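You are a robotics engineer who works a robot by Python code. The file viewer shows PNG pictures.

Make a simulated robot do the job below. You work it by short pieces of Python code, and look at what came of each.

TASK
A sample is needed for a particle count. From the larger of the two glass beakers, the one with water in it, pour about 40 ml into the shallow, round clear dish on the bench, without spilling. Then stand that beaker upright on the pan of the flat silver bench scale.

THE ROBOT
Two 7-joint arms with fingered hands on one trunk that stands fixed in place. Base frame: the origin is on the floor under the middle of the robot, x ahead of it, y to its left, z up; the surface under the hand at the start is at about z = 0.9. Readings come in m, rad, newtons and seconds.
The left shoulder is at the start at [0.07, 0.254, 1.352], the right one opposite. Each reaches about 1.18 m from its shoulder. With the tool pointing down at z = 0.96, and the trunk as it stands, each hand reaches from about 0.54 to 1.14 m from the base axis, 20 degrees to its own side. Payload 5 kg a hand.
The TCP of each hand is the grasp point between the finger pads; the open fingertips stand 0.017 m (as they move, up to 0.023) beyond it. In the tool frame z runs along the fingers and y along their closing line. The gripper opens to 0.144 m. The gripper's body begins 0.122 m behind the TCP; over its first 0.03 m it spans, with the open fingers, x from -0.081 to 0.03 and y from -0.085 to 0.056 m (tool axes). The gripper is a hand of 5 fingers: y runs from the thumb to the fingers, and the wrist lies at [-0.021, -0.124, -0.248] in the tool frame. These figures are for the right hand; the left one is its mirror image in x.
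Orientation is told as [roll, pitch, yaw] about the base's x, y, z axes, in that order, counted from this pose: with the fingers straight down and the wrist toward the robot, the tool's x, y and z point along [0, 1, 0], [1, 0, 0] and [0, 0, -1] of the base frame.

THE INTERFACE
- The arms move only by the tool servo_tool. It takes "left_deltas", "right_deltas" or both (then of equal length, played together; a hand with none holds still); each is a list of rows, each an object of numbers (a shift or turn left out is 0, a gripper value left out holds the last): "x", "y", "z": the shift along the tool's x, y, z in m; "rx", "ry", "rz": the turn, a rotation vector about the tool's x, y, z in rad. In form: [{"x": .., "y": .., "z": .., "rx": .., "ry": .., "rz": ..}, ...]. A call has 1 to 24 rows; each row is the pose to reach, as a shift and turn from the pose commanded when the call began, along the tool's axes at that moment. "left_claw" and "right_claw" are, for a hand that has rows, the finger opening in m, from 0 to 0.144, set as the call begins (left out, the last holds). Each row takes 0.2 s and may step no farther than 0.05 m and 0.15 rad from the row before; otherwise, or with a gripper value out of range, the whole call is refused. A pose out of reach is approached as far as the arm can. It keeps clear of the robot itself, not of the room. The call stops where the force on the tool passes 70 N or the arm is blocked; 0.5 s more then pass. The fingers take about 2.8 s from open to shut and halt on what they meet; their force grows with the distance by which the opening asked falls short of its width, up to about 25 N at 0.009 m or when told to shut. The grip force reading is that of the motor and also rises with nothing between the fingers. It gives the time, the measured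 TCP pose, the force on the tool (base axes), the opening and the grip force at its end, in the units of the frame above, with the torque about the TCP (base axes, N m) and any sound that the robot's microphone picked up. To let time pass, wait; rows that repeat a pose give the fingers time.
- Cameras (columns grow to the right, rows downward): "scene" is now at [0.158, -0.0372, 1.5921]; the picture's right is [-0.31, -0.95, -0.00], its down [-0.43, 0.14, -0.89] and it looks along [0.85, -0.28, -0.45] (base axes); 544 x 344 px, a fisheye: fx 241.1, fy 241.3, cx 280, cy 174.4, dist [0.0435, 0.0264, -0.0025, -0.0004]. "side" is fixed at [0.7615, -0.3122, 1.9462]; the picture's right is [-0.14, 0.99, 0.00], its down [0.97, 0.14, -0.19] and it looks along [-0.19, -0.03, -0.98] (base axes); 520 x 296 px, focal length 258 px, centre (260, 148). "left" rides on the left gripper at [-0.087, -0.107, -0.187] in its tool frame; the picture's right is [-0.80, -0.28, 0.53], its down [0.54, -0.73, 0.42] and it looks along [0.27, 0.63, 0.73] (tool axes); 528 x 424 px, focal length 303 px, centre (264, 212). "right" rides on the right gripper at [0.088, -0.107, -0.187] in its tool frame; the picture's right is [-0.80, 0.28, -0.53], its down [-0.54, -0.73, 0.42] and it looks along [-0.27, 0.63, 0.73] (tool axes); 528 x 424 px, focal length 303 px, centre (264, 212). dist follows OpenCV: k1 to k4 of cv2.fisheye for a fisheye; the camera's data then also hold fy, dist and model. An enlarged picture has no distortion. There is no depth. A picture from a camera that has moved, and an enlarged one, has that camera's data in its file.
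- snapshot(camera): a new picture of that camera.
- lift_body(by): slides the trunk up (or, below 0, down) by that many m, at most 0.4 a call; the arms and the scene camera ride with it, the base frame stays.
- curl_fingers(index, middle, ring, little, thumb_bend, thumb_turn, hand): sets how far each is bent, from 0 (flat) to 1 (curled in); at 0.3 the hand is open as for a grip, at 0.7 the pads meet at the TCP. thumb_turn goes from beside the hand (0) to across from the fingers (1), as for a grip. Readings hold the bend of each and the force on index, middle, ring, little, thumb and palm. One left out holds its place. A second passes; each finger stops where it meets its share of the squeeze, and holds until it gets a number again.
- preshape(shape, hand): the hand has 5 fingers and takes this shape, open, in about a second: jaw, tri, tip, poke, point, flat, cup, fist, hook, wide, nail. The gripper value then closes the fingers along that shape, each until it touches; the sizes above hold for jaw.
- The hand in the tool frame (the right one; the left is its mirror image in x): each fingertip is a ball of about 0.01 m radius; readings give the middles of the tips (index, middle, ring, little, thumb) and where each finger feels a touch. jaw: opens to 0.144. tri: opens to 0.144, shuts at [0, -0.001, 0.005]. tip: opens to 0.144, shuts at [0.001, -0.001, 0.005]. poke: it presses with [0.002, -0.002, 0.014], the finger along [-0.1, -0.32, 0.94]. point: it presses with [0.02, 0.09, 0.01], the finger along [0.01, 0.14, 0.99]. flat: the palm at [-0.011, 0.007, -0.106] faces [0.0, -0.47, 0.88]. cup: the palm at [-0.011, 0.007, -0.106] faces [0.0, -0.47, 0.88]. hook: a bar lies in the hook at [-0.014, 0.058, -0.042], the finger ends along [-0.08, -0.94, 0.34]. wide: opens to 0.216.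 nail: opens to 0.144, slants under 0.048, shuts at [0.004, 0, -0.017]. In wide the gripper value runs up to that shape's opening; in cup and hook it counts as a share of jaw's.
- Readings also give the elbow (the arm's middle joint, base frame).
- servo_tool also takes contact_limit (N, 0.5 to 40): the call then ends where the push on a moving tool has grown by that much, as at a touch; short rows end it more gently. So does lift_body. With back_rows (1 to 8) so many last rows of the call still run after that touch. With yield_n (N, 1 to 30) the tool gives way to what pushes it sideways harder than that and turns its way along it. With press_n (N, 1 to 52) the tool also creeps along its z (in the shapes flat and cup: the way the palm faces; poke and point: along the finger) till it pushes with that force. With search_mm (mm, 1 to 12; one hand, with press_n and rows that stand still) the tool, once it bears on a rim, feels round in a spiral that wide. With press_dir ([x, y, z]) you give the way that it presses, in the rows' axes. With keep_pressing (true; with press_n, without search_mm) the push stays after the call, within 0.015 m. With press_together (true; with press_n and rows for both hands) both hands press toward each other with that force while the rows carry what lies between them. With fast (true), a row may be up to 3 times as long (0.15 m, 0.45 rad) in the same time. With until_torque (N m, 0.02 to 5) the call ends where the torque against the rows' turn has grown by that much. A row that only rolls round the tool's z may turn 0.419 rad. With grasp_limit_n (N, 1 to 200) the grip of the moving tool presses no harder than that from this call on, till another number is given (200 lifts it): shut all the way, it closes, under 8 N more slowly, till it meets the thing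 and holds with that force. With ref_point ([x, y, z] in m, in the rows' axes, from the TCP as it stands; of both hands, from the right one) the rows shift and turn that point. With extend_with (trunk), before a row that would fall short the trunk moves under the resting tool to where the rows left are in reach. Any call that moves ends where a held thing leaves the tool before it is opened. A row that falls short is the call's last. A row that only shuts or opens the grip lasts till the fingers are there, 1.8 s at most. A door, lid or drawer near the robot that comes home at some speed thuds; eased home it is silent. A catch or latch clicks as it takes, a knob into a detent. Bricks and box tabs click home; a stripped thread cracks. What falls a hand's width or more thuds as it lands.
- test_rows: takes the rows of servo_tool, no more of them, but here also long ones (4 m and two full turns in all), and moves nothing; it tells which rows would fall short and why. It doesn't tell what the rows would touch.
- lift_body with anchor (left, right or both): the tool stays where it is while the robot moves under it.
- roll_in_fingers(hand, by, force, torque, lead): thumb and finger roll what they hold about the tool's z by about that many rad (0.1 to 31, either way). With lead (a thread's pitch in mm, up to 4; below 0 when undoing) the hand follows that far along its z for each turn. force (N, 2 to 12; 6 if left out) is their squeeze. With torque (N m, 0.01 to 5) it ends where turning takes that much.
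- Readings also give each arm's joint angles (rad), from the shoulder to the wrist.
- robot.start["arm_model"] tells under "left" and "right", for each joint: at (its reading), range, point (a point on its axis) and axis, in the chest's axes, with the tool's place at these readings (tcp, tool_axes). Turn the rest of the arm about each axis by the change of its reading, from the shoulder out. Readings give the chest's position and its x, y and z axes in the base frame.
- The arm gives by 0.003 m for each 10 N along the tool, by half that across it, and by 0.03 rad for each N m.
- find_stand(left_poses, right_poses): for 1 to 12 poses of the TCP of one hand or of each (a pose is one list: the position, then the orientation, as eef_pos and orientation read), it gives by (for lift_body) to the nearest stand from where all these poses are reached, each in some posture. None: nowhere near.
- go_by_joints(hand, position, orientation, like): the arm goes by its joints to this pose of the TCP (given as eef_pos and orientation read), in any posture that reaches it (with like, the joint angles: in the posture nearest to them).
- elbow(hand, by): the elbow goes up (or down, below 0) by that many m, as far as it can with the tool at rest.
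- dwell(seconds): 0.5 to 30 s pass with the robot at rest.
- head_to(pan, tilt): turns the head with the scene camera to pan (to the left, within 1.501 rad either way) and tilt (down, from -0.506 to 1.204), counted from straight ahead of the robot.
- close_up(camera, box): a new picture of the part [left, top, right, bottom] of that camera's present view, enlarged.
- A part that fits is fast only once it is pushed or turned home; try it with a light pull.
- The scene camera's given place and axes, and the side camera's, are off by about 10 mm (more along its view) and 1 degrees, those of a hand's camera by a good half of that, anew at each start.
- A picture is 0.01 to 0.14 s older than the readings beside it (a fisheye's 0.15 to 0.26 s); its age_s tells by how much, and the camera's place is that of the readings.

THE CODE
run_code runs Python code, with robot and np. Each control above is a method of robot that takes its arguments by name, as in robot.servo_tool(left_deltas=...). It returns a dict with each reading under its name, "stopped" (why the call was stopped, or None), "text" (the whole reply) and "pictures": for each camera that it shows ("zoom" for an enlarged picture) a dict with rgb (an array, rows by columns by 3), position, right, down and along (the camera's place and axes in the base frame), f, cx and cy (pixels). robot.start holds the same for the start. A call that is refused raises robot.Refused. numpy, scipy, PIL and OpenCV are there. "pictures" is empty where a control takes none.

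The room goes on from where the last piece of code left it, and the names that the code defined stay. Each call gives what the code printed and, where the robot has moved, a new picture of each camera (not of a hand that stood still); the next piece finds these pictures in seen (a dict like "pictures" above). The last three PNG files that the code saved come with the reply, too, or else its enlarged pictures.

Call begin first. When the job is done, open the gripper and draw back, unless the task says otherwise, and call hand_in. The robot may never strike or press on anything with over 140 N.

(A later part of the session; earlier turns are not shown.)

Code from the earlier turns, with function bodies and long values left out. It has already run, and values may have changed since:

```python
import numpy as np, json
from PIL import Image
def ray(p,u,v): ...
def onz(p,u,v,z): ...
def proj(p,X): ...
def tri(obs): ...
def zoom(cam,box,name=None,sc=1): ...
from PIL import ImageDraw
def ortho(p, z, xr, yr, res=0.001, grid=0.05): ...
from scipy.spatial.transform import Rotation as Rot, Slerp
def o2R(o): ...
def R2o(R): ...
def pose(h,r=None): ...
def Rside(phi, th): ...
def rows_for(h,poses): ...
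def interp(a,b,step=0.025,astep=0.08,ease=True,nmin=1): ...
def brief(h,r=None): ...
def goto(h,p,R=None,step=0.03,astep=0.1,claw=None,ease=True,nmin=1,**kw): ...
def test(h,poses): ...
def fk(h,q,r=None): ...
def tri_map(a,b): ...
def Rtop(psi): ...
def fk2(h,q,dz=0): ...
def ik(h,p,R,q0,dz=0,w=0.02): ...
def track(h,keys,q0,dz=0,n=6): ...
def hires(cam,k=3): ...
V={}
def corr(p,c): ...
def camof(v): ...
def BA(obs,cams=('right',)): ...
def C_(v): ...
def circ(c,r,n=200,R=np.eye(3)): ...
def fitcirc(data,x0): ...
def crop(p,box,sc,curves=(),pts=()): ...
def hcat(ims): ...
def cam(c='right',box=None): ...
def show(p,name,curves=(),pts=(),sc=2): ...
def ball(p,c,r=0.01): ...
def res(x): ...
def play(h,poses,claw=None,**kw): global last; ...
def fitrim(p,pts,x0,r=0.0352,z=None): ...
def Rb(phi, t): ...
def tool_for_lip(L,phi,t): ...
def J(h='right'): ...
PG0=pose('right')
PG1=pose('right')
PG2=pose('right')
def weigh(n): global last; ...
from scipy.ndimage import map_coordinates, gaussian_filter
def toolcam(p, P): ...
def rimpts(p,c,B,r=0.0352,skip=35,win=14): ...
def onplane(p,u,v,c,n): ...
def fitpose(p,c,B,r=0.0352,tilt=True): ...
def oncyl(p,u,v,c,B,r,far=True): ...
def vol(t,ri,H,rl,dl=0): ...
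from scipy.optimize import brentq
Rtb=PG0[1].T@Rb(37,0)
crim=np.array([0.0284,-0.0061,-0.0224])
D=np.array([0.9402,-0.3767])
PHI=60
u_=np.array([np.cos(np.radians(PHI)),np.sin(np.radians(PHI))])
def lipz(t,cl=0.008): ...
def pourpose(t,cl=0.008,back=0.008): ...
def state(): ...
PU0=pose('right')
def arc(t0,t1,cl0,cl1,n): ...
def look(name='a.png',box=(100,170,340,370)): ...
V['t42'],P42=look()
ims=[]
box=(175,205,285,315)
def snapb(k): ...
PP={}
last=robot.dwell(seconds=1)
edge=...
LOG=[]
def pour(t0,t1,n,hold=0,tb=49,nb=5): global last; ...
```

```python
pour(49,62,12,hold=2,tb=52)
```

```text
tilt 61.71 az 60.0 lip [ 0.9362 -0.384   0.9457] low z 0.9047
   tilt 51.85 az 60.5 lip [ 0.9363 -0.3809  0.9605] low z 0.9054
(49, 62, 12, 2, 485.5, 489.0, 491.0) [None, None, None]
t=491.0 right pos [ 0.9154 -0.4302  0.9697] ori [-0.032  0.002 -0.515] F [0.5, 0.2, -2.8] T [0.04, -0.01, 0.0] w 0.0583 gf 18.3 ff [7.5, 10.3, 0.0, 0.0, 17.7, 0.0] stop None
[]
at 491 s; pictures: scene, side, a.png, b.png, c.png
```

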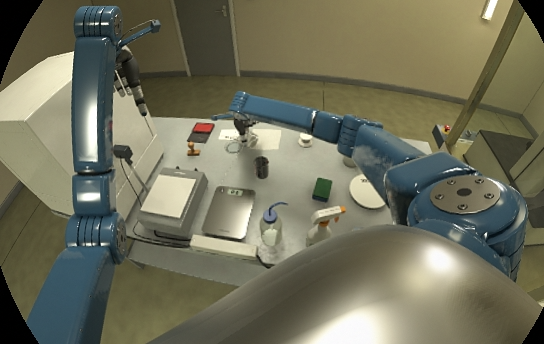

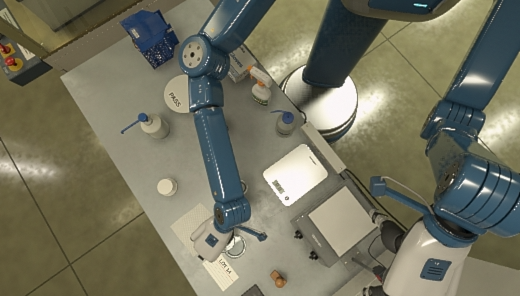

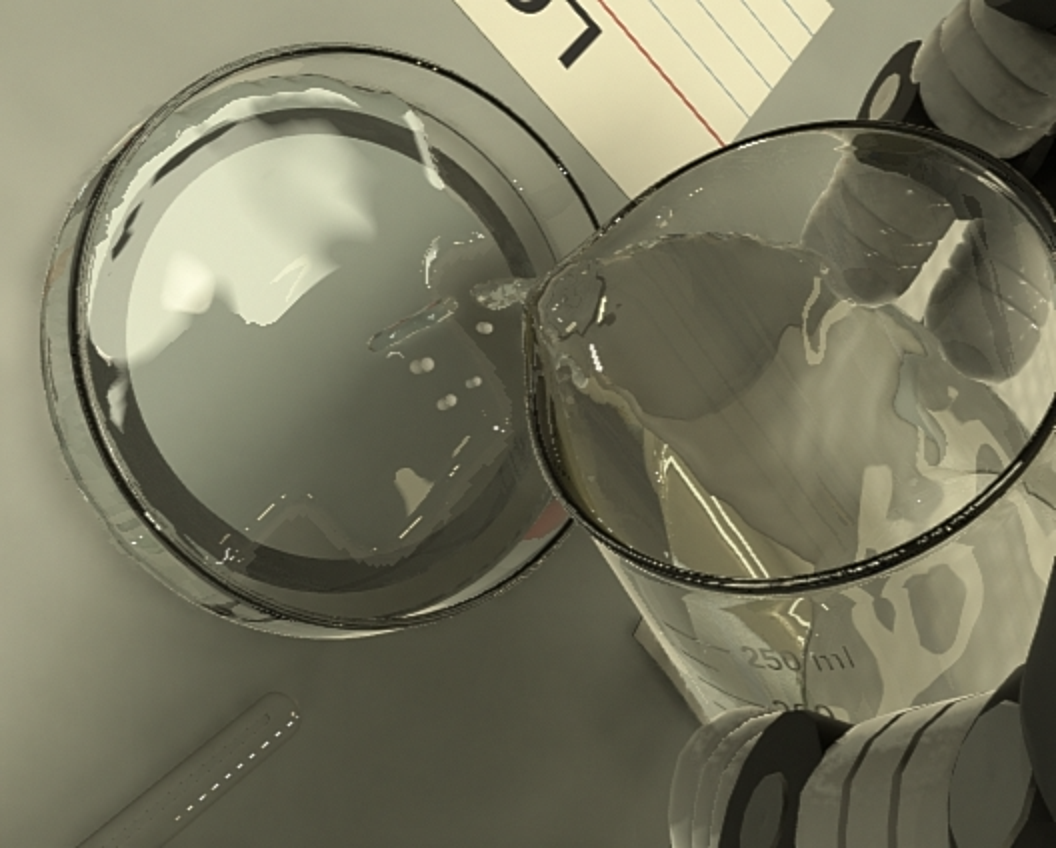

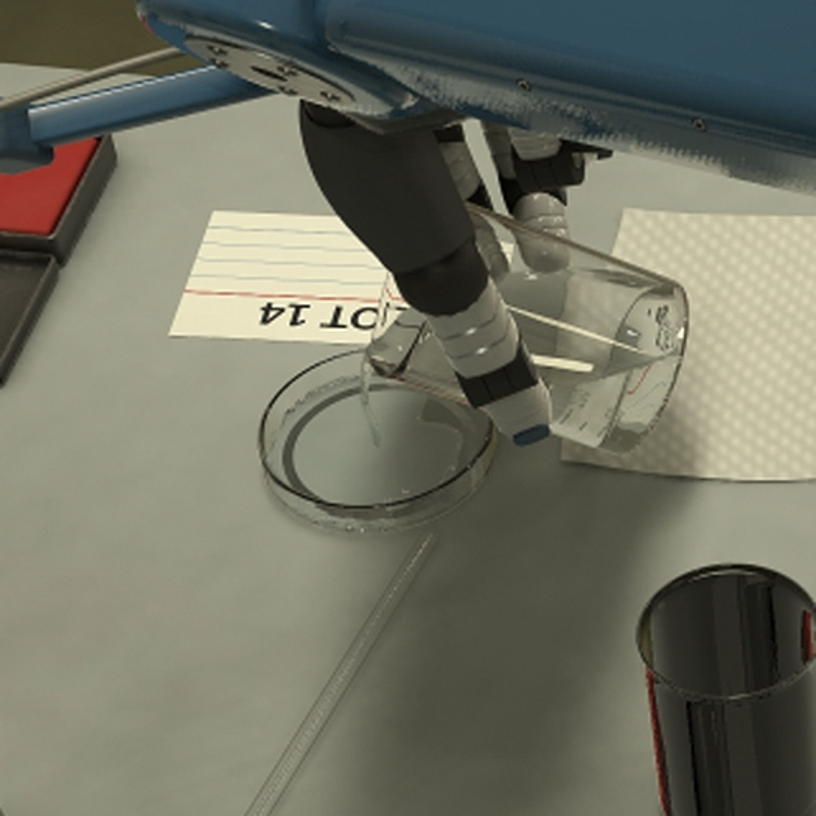

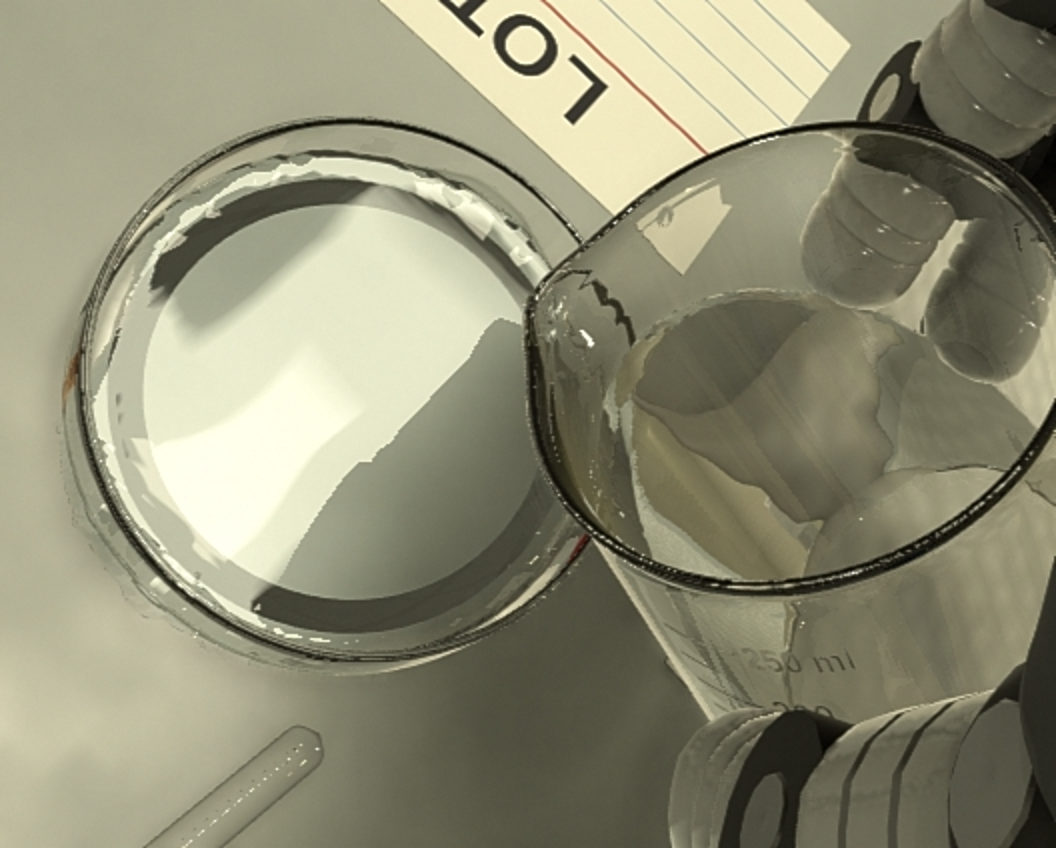

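```python
play('right',arc(52,30,0.008,0.035,12)); play('right',arc(30,0,0.035,0.07,18)); state()
last=robot.dwell(seconds=4)
V['u1']=zoom('right',[185,200,335,335]); PU1=pose('right')
W2=weigh(2)
hcat([Image.fromarray(V[k]['rgb']).resize((950,763),Image.BICUBIC) for k in('u0','u1')]).save('a.png')
zoom('scene',[212,112,272,165],'b.png',1.6)
zoom('side',[205,220,265,270],'c.png',2)
```

```text
tilt 0.13 az 60.5 lip [ 0.9358 -0.3812  1.0629] low z 0.9679
weigh [-2.33 -2.26] [-0.015 -0.01  -2.295]
at 563 s; pictures: scene, right, side, a.png, b.png, c.png
```

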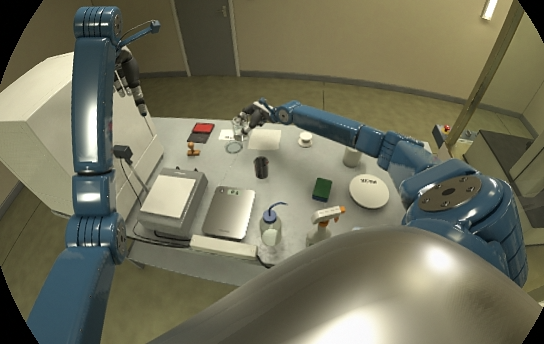

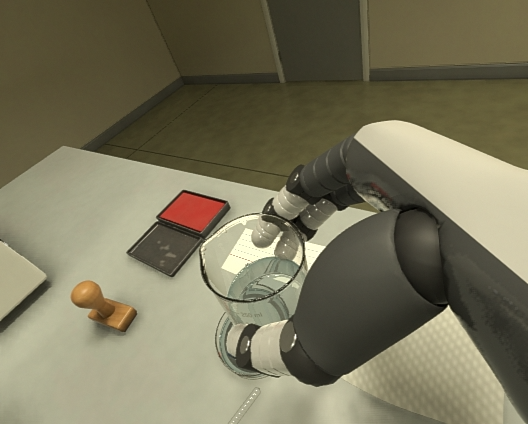

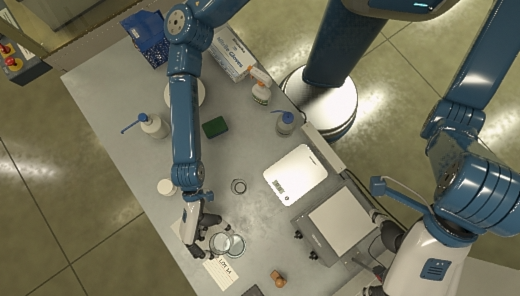

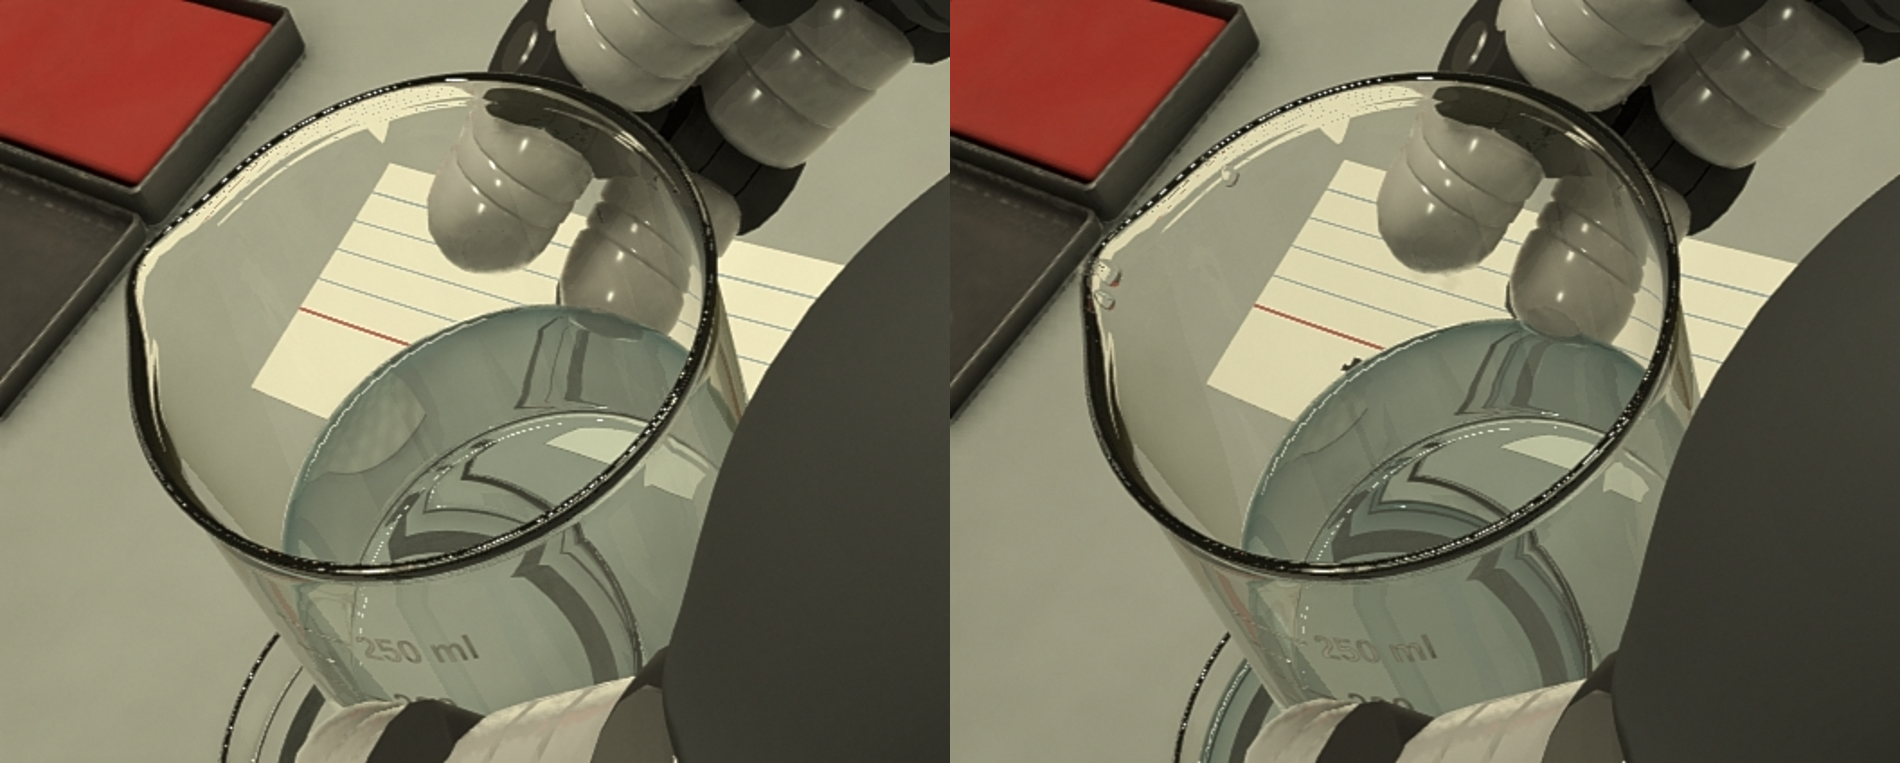

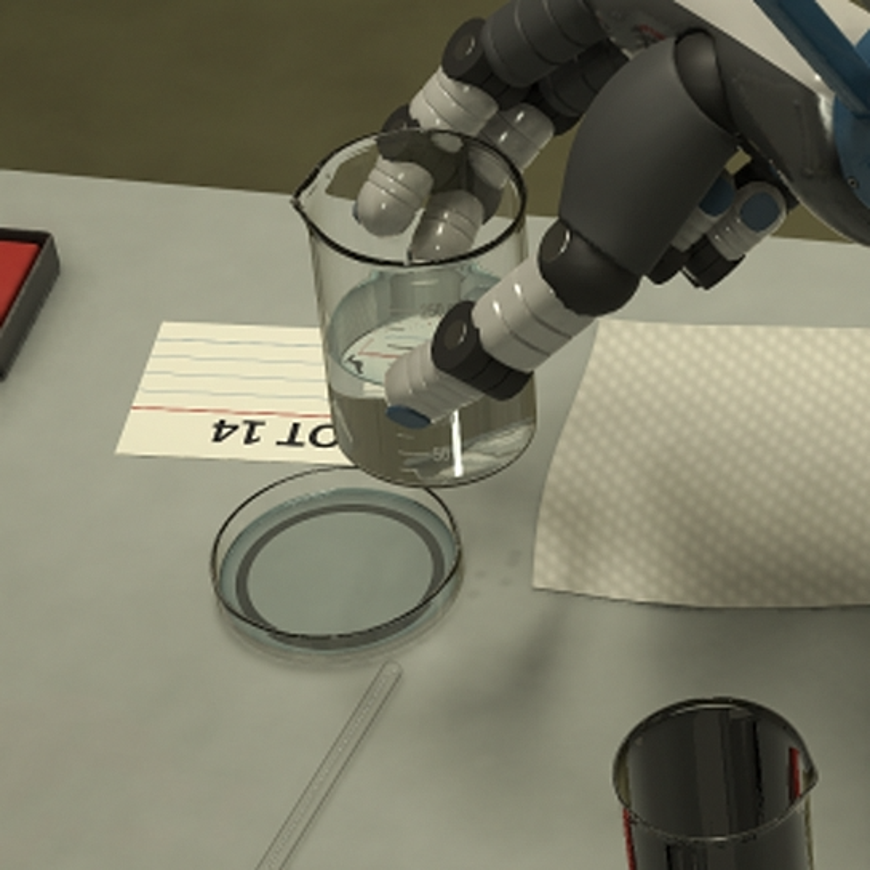

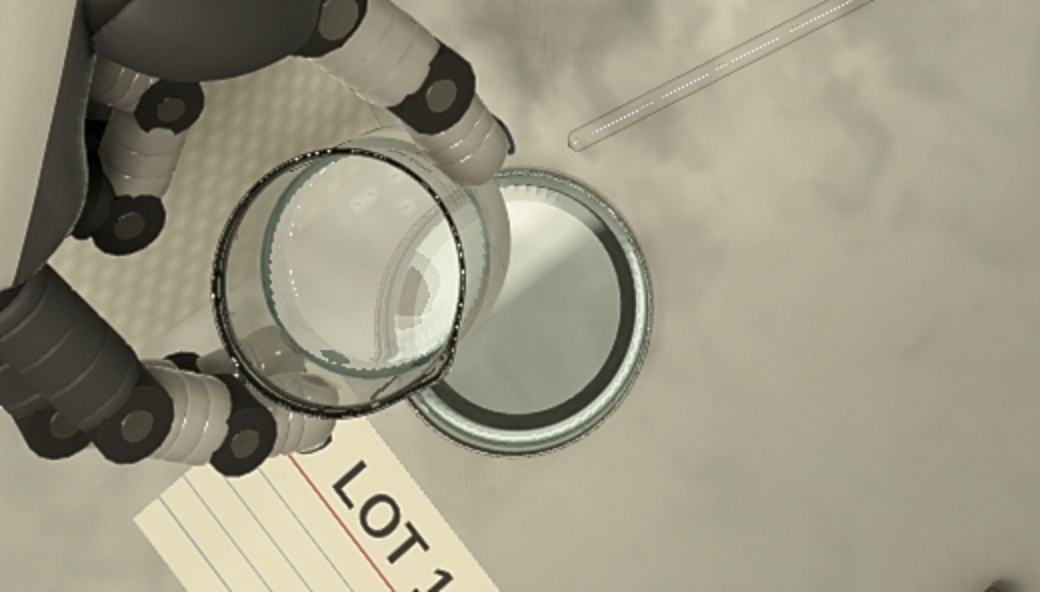

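```python
def level(k,P,ref=None,azs=range(-110,-9,10)):
    p=toolcam(V[k],P); c,B,e=fitpose(p,crim,Rtb,tilt=False)
    im=gaussian_filter(p['rgb'].astype(float),(1,1,0)); chi=(im[...,2]+im[...,1]-2*im[...,0])/(im.sum(2)+1)
    out=[]
    for az in azs:
        a=np.radians(az); dz=np.arange(0.038,0.075,0.0001)
        X=c+0.0328*(B[:,0]*np.cos(a)+B[:,1]*np.sin(a))-dz[:,None]*B[:,2]
        uv=proj(p,X); v=map_coordinates(chi,[uv[:,1]-0.5,uv[:,0]-0.5],order=1)
        thr=-0.005; i=np.where((v[:-8]>thr)&(v[8:]>thr))[0]
        out.append(dz[i[0]]*1000 if len(i) else np.nan)
    print(k,c,np.round(out,1)); return np.array(out)
L0=level('u0',PU0); L1=level('u1',PU1); print((L1-L0).round(1),np.nanmedian(L1-L0)/0.296)
level('g3',PG0); level('g5',PG2)
z=zoom('scene',[232,140,256,160],'a.png',1.5)
```

```text
u0 [ 0.0265 -0.0083 -0.0226] [50.  50.2 49.3 48.1 48.  48.7 48.3 47.6  nan  nan  nan]
u1 [ 0.0259 -0.0076 -0.0248] [56.2 54.9 58.4 52.4 51.7 51.5 51.4 51.3  nan  nan  nan]
[6.2 4.7 9.1 4.3 3.7 2.8 3.1 3.7 nan nan nan] 13.51351351351391
g3 [ 0.0284 -0.0046 -0.0217] [48.  48.1 47.9 48.   nan  nan  nan 47.9 47.8 47.5 47.7]
g5 [ 0.0286 -0.0077 -0.024 ] [49.5  nan  nan 48.  48.8  nan 47.1 46.8 46.6 46.1  nan]
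at 563 s; pictures: a.png
```

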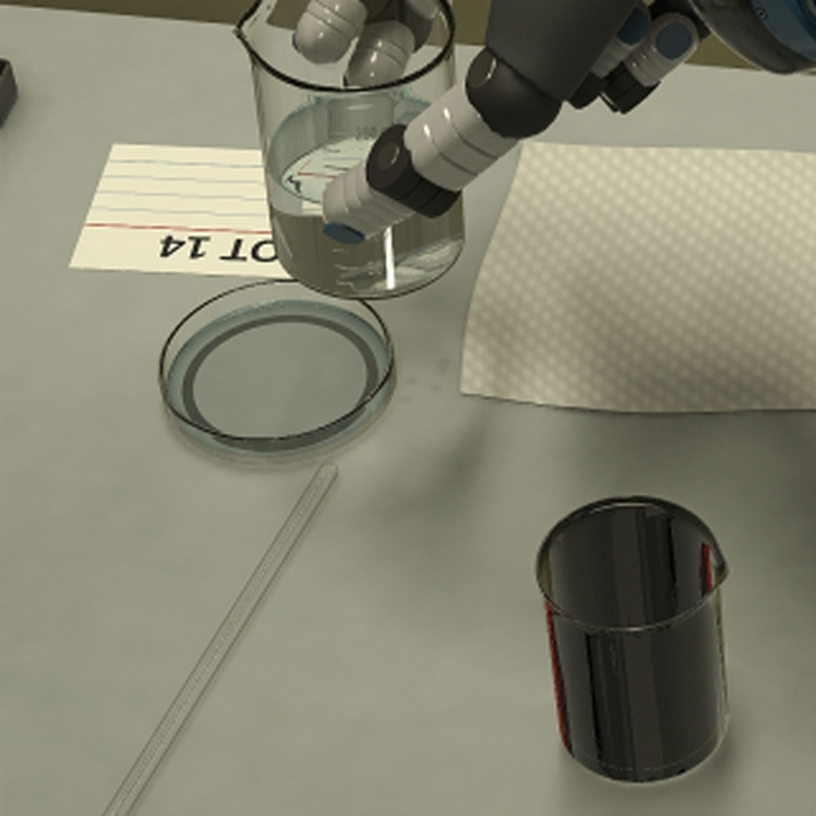

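```python
def edgepts(k,P,c=None,azs=range(-115,21,5),dbg=False):
    p=toolcam(V[k],P); c=crim if c is None else c; B=Rtb
    im=gaussian_filter(p['rgb'].astype(float),(0.8,0.8,0)); chi=(im[...,2]*0.5+im[...,1]*0.5-im[...,0])/(im.sum(2)+1)*3
    out=[];pts=[]
    for az in azs:
        a=np.radians(az); dz=np.arange(0.040,0.075,0.0001)
        X=c+0.0328*(B[:,0]*np.cos(a)+B[:,1]*np.sin(a))-dz[:,None]*B[:,2]
        uv=proj(p,X); v=map_coordinates(chi,[uv[:,1]-0.5,uv[:,0]-0.5],order=1)
        g=np.convolve(v,np.r_[np.ones(10),-np.ones(10)]/10,'same'); g[:12]=0; g[-12:]=0
        i=np.argmax(g); out.append(dz[i]*1000); pts.append(uv[i])
    return np.array(out),np.array(pts)
def drawpts(k,pts,sc=1.8):
    im=Image.fromarray(V[k]['rgb']); im=im.resize((int(im.width*sc),int(im.height*sc)),Image.BICUBIC); d=ImageDraw.Draw(im)
    for u,v in pts*sc: d.ellipse([u-2,v-2,u+2,v+2],fill='red')
    return im
E={}
for k,P in(('g4',PG1),('g5',PG2),('u0',PU0),('u1',PU1)):
    E[k]=edgepts(k,P); print(k,E[k][0].round(1))
print('diff',(E['u1'][0]-E['u0'][0]).round(1),np.median(E['u1'][0]-E['u0'][0])/0.296)
hcat([drawpts(k,E[k][1]) for k in('u0','u1')]).save('a.png')
```

```text
g4 [59.  62.4 67.5 72.5 47.4 47.7 47.6 47.8 47.9 47.1 47.1 47.1 47.2 47.2
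 47.2 47.2 47.2 47.2 47.2 47.1 46.8 46.8 47.1 73.1 67.9 62.6 57.1 53.5]
g5 [62.4 68.  49.6 49.9 49.1 49.1 49.1 49.1 49.1 48.6 47.9 48.  47.9 47.8
 47.7 47.6 47.4 47.3 47.1 46.8 46.7 46.3 46.2 45.8 72.3 64.2 58.4 44. ]
u0 [55.  54.3 53.7 53.6 53.4 53.1 52.7 52.5 52.3 52.3 52.  52.2 52.4 51.7
 51.2 49.3 44.  50.1 49.8 49.5 49.2 48.8 48.5 48.2 48.  70.3 65.2 59. ]
u1 [72.4 55.4 55.6 57.4 57.7 56.6 55.1 55.1 55.  55.  54.9 55.  54.9 54.5
 50.8 45.7 41.2 53.4 53.3 53.1 52.8 52.7 52.2 52.  73.7 68.5 51.4 58.1]
diff [ 17.4   1.1   1.9   3.8   4.3   3.5   2.4   2.6   2.7   2.7   2.9   2.8
   2.5   2.8  -0.4  -3.6  -2.8   3.3   3.5   3.6   3.6   3.9   3.7   3.8
  25.7  -1.8 -13.8  -0.9] 9.459459459459739
at 563 s; pictures: a.png
```

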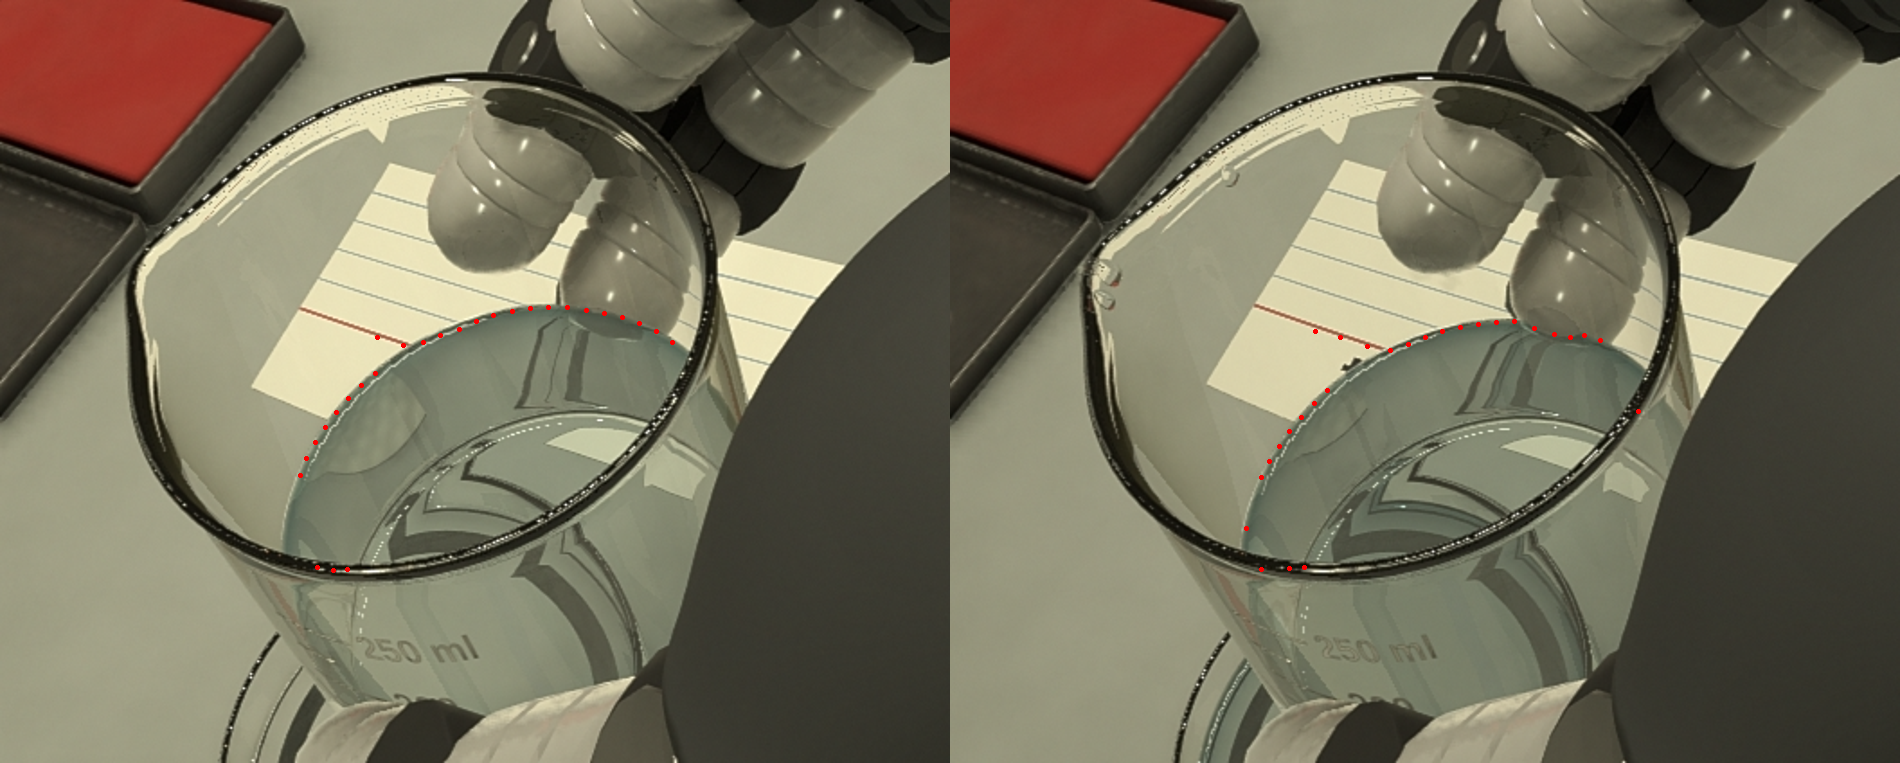

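```python
def freeboard(k,P,azs=np.arange(-100,-39,5)):
    p=toolcam(V[k],P); B=Rtb
    g=gaussian_filter(p['rgb'].astype(float).mean(2),1.0); out=[]
    w,_=edgepts(k,P,azs=azs)
    for az in azs:
        a=np.radians(az); dz=np.arange(-0.008,0.012,0.0001)
        uv=proj(p,crim+0.0352*(B[:,0]*np.cos(a)+B[:,1]*np.sin(a))-dz[:,None]*B[:,2])
        v=map_coordinates(g,[uv[:,1]-0.5,uv[:,0]-0.5],order=1); out.append(dz[np.argmin(v)]*1000)
    f=w-np.array(out); print(k,'rim',np.round(out,1),'\n   free',f.round(1),'med',np.median(f).round(2)); return f
for k,P in(('g3',PG0),('g4',PG1),('g5',PG2),('u0',PU0),('u1',PU1)): freeboard(k,P)
for rl in(0.033,0.036,0.039):
    V0=152
    ts=[brentq(lambda t:vol(t,0.0328,0.093,rl)-(V0-dv),20,85) for dv in(0,11,14,40,43)]
    print(rl,np.round(ts,1),round(ts[4]-ts[2],2))
```

```text
g3 rim [-1.1 -1.3 -1.4 -1.4 -1.4 -1.1 -1.9 -1.  -1.1 -1.1 -1.  -1.  -1.1] 
   free [47.  47.2 47.3 47.4 47.6 47.1 47.6 46.7 47.  47.1 47.1 47.2 47.3] med 47.2
g4 rim [ 0.5  0.3  0.2 -0.1 -0.1 -0.1  0.1 -0.  -0.1 -0.1 -0.2 -0.3 -0.4] 
   free [72.  47.1 47.5 47.7 47.9 48.  47.  47.1 47.2 47.3 47.4 47.5 47.6] med 47.5
g5 rim [ 1.3  1.2  0.8  0.7  0.4  0.8 -0.1  0.5  0.2 -0.1  0.1 -0.2 -0.3] 
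   free [48.6 47.9 48.3 48.4 48.7 48.3 48.7 47.4 47.8 48.  47.7 47.9 47.9] med 48.0
u0 rim [ 4.7  4.5  4.4  4.1  3.7  3.8  3.6  3.2  3.5  3.2 -8.  -6.8 -5.4] 
   free [48.9 48.9 48.7 48.6 48.8 48.5 48.7 48.8 48.7 49.2 59.7 58.  54.7] med 48.8
u1 rim [ 2.6  2.8  2.7  2.2  2.6  2.7  2.5  2.5  2.4  2.5 -8.  -6.7 -5.2] 
   free [54.8 54.9 53.9 52.9 52.5 52.3 52.5 52.4 52.6 52.4 62.5 57.5 50.9] med 52.6
0.033 [55.5 57.3 57.8 62.1 62.7] 4.83
0.036 [53.1 55.  55.4 59.6 60.1] 4.71
0.039 [50.9 52.7 53.2 57.3 57.8] 4.6
at 563 s; pictures: none, as the robot has not moved
```

```python
BACK=0.0
def pourpose(t,cl=0.008,back=None): return tool_for_lip((*(D-(BACK if back is None else back)*u_),lipz(t,cl)),PHI,t)
play('right',arc(0,30,0.07,0.035,18)); play('right',arc(30,50,0.035,0.009,16)); play('right',arc(50,57,0.009,0.008,10)); state(); brief('right')
last=robot.dwell(seconds=1.5)
V['t57'],P57=look()
```

```text
tilt 56.89 az 59.8 lip [ 0.9409 -0.3756  0.955 ] low z 0.9069
t=573.4 right pos [ 0.9202 -0.4239  0.9689] ori [-0.12  -0.004 -0.518] F [-0.4, 0.5, -2.3] T [-0.02, -0.02, -0.01] w 0.0587 gf 18.3 ff [8.8, 10.2, 0.1, 0.1, 18.3, 0.1] stop None
at 575 s; pictures: scene, right, side, a.png
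```

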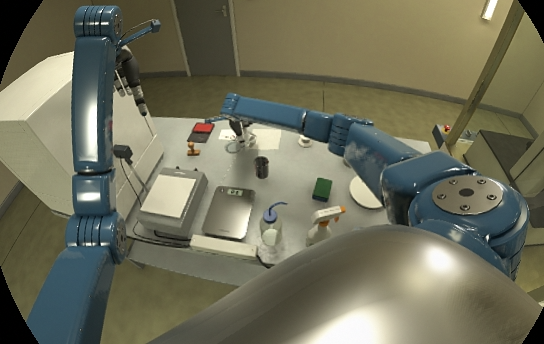

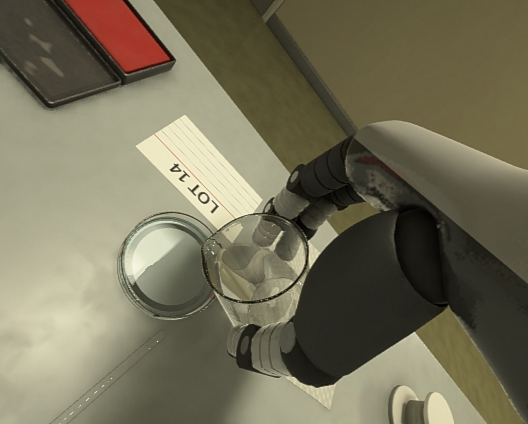

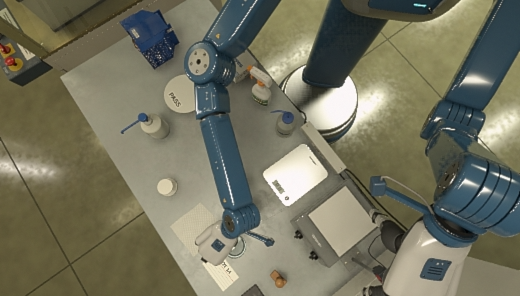

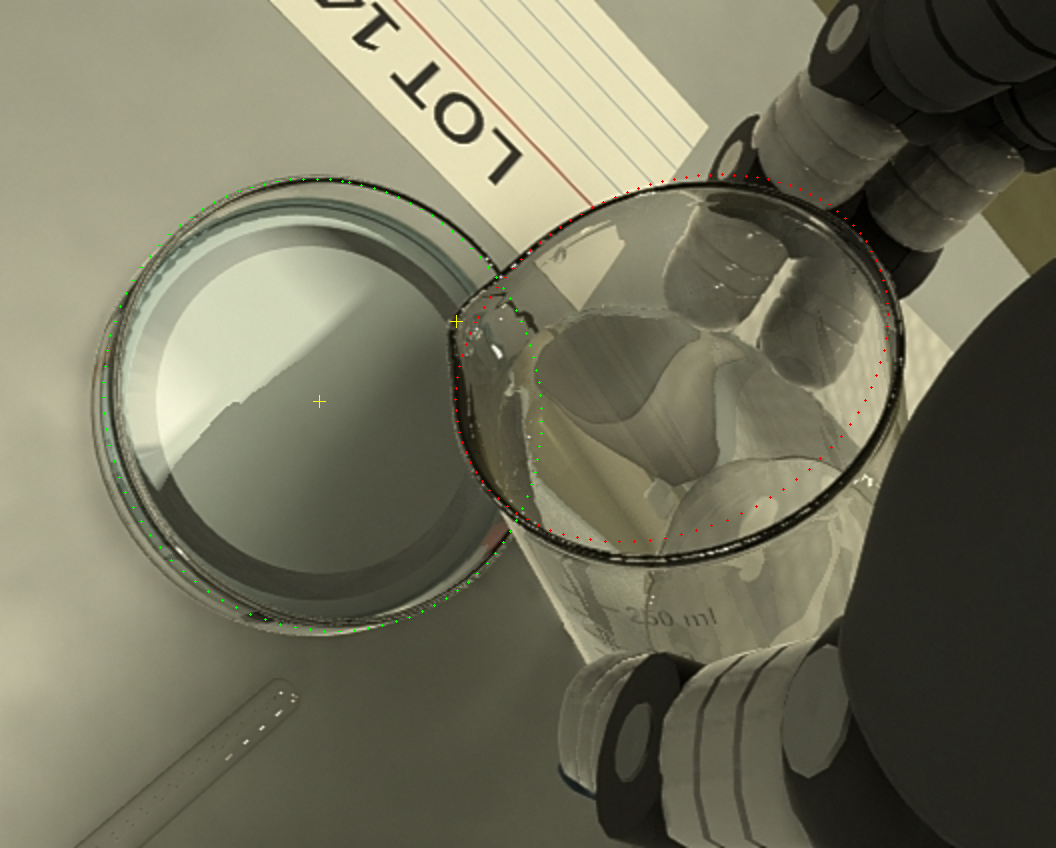

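```python
V['q57']=zoom('right',(100,170,340,370)); PP['q57']=pose('right'); PP['t42']=P42
im57=snapb('s57b')
def fitpose2(k,P):
    p=toolcam(V[k],P); c,B=crim.copy(),Rtb.copy()
    for it in range(3): c,B,e=fitpose(p,c,B,tilt=True)
    print(k,c,np.degrees(Rot.from_matrix(Rtb.T@B).as_rotvec()).round(2),round(e,2),'shift',(Rtb.T@(c-crim)*1000).round(1)); return c,B
for k,P in(('g4',PG1),('u0',PU0),('t42',P42),('u1',PU1),('q57',PP['q57'])): fitpose2(k,P)
a=V['t42']['rgb'].mean(2); b=V['q57']['rgb'].mean(2)
Image.fromarray(np.stack([a,b,b],2).astype(np.uint8)).crop((200,70,500,370)).resize((1050,1050),Image.BICUBIC).save('a.png')
hcat([Image.fromarray(V['s50']['rgb']).resize((900,723)),Image.fromarray(V['s57b']['rgb']).resize((900,723))]).save('b.png')
zoom('scene',[212,125,262,165],'c.png',1.5)
```

```text
g4 [ 0.0271 -0.0045 -0.0195] [-1.72 -1.12 -0.  ] 0.41 shift [ 1.4 -1.6 -2.8]
u0 [ 0.025  -0.0063 -0.0188] [-1.66 -3.02 -0.03] 0.4 shift [ 0.6  0.2 -5. ]
t42 [ 0.0263 -0.0069 -0.0206] [-1.25 -3.38 -0.01] 0.61 shift [ 0.   0.8 -2.7]
u1 [ 0.0244 -0.0062 -0.0219] [-1.37 -4.51  0.01] 0.47 shift [-2.1  0.1 -3.4]
q57 [ 0.0254 -0.0066 -0.0216] [-1.61 -5.91 -0.01] 0.72 shift [-1.3  0.5 -2.8]
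at 575 s; pictures: a.png, b.png, c.png
```

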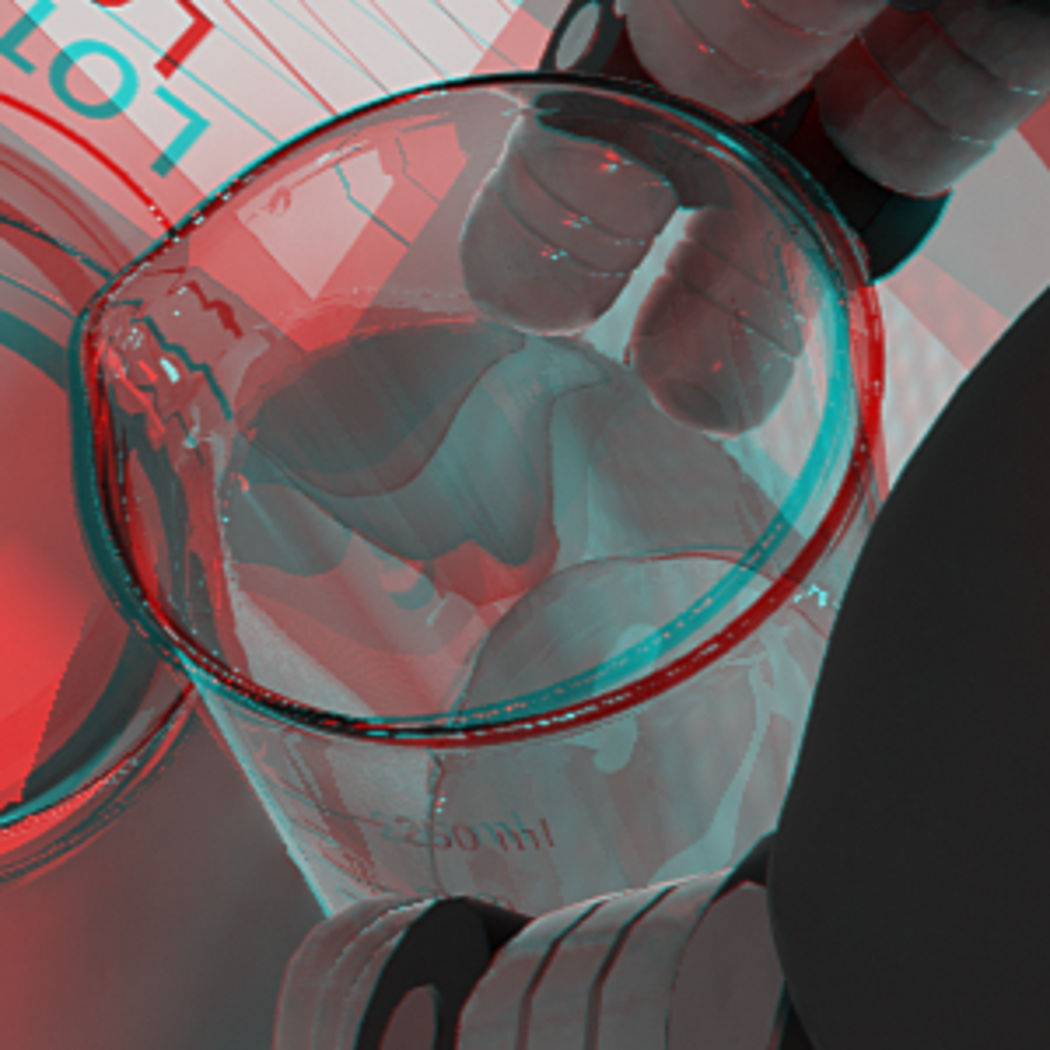

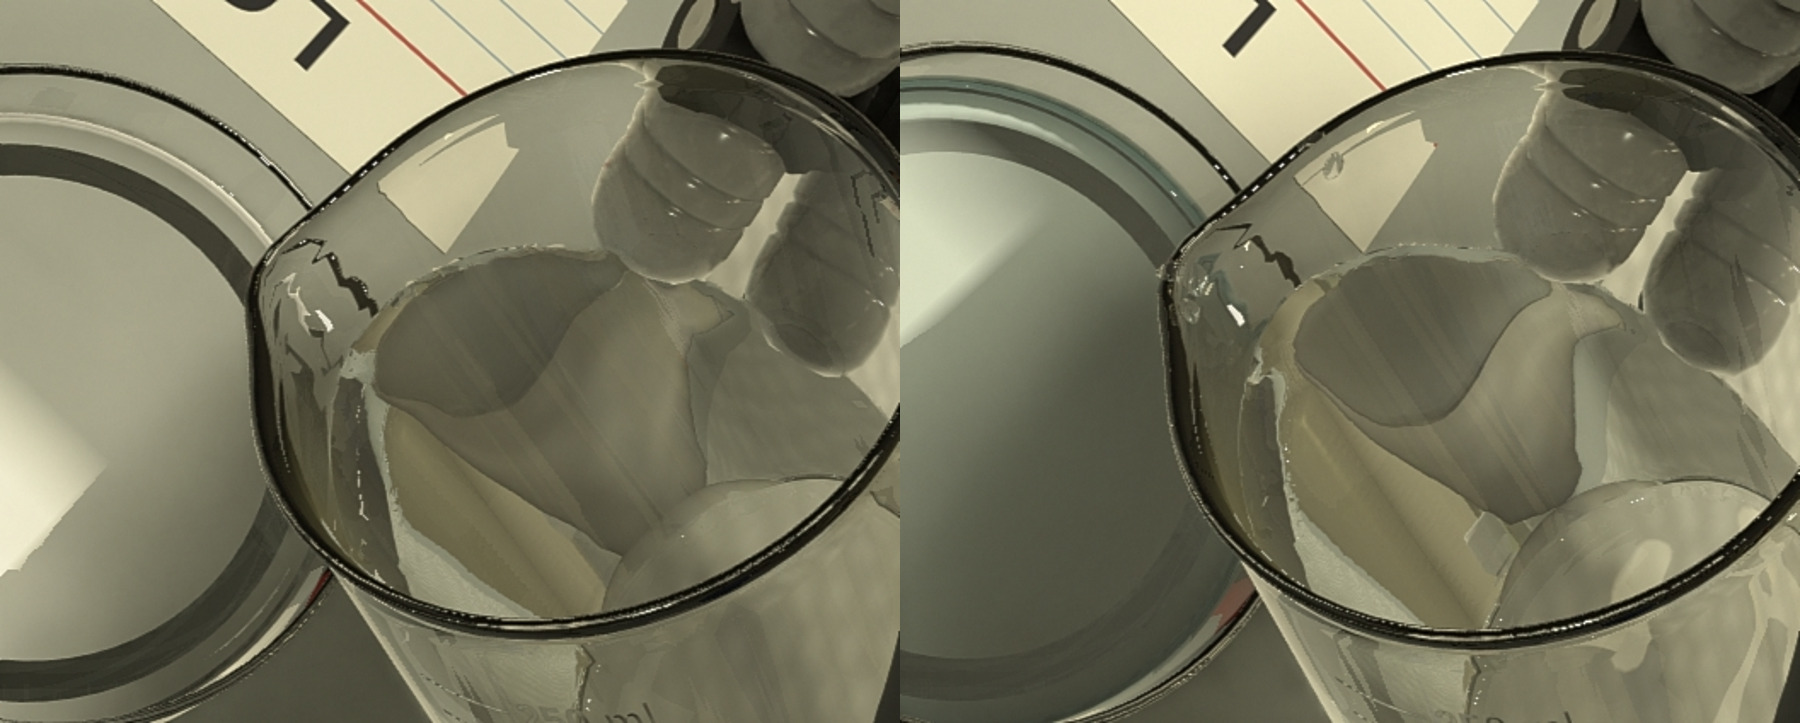

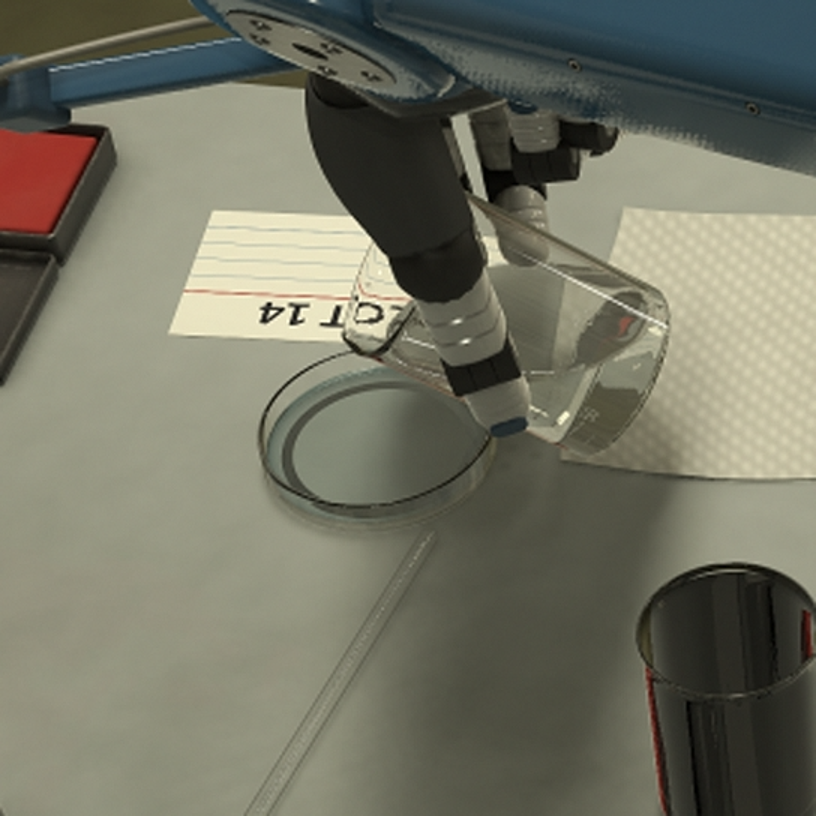

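```python
play('right',arc(57,61,0.008,0.008,8)); state()
def pour(t0,t1,n,hold=0,tb=49,nb=5,cl=0.008):
    global last
    a=last['clock']
    play('right',arc(t0,t1,cl,cl,n)+[pourpose(t1,cl)]*hold); b=last['clock']; state()
    z1=robot.close_up(camera='right',box=[100,190,320,360]); z2=robot.close_up(camera='scene',box=[212,125,262,165])
    play('right',arc(t1,tb,cl,cl,nb)); c=last['clock']; state()
    z3=robot.close_up(camera='right',box=[100,190,320,360])
    LOG.append((t0,t1,n,hold,a,b,c)); print(LOG[-1]); brief('right')
    Image.fromarray(z1['pictures']['zoom']['rgb']).resize((1056,848)).save('a.png')
    Image.fromarray(z2['pictures']['zoom']['rgb']).resize((816,816)).save('b.png')
    Image.fromarray(z3['pictures']['zoom']['rgb']).resize((1056,848)).save('c.png')
pour(61,68.8,18,hold=2,tb=58,nb=6)
```

```text
tilt 60.73 az 60.2 lip [ 0.9406 -0.3743  0.9482] low z 0.9057
   tilt 68.75 az 60.0 lip [ 0.9409 -0.3742  0.9354] low z 0.9052
   tilt 57.98 az 60.4 lip [ 0.9401 -0.3753  0.9523] low z 0.9057
(61, 68.8, 18, 2, 576.9, 581.1, 583.2)
t=583.2 right pos [ 0.9198 -0.4234  0.9671] ori [-0.139  0.002 -0.516] F [-0.3, 0.7, -2.7] T [0.01, 0.03, 0.01] w 0.057 gf 18.0 ff [7.5, 10.6, 0.0, 0.0, 17.7, 0.1] stop None
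at 583 s; pictures: scene, side, a.png, b.png, c.png
```

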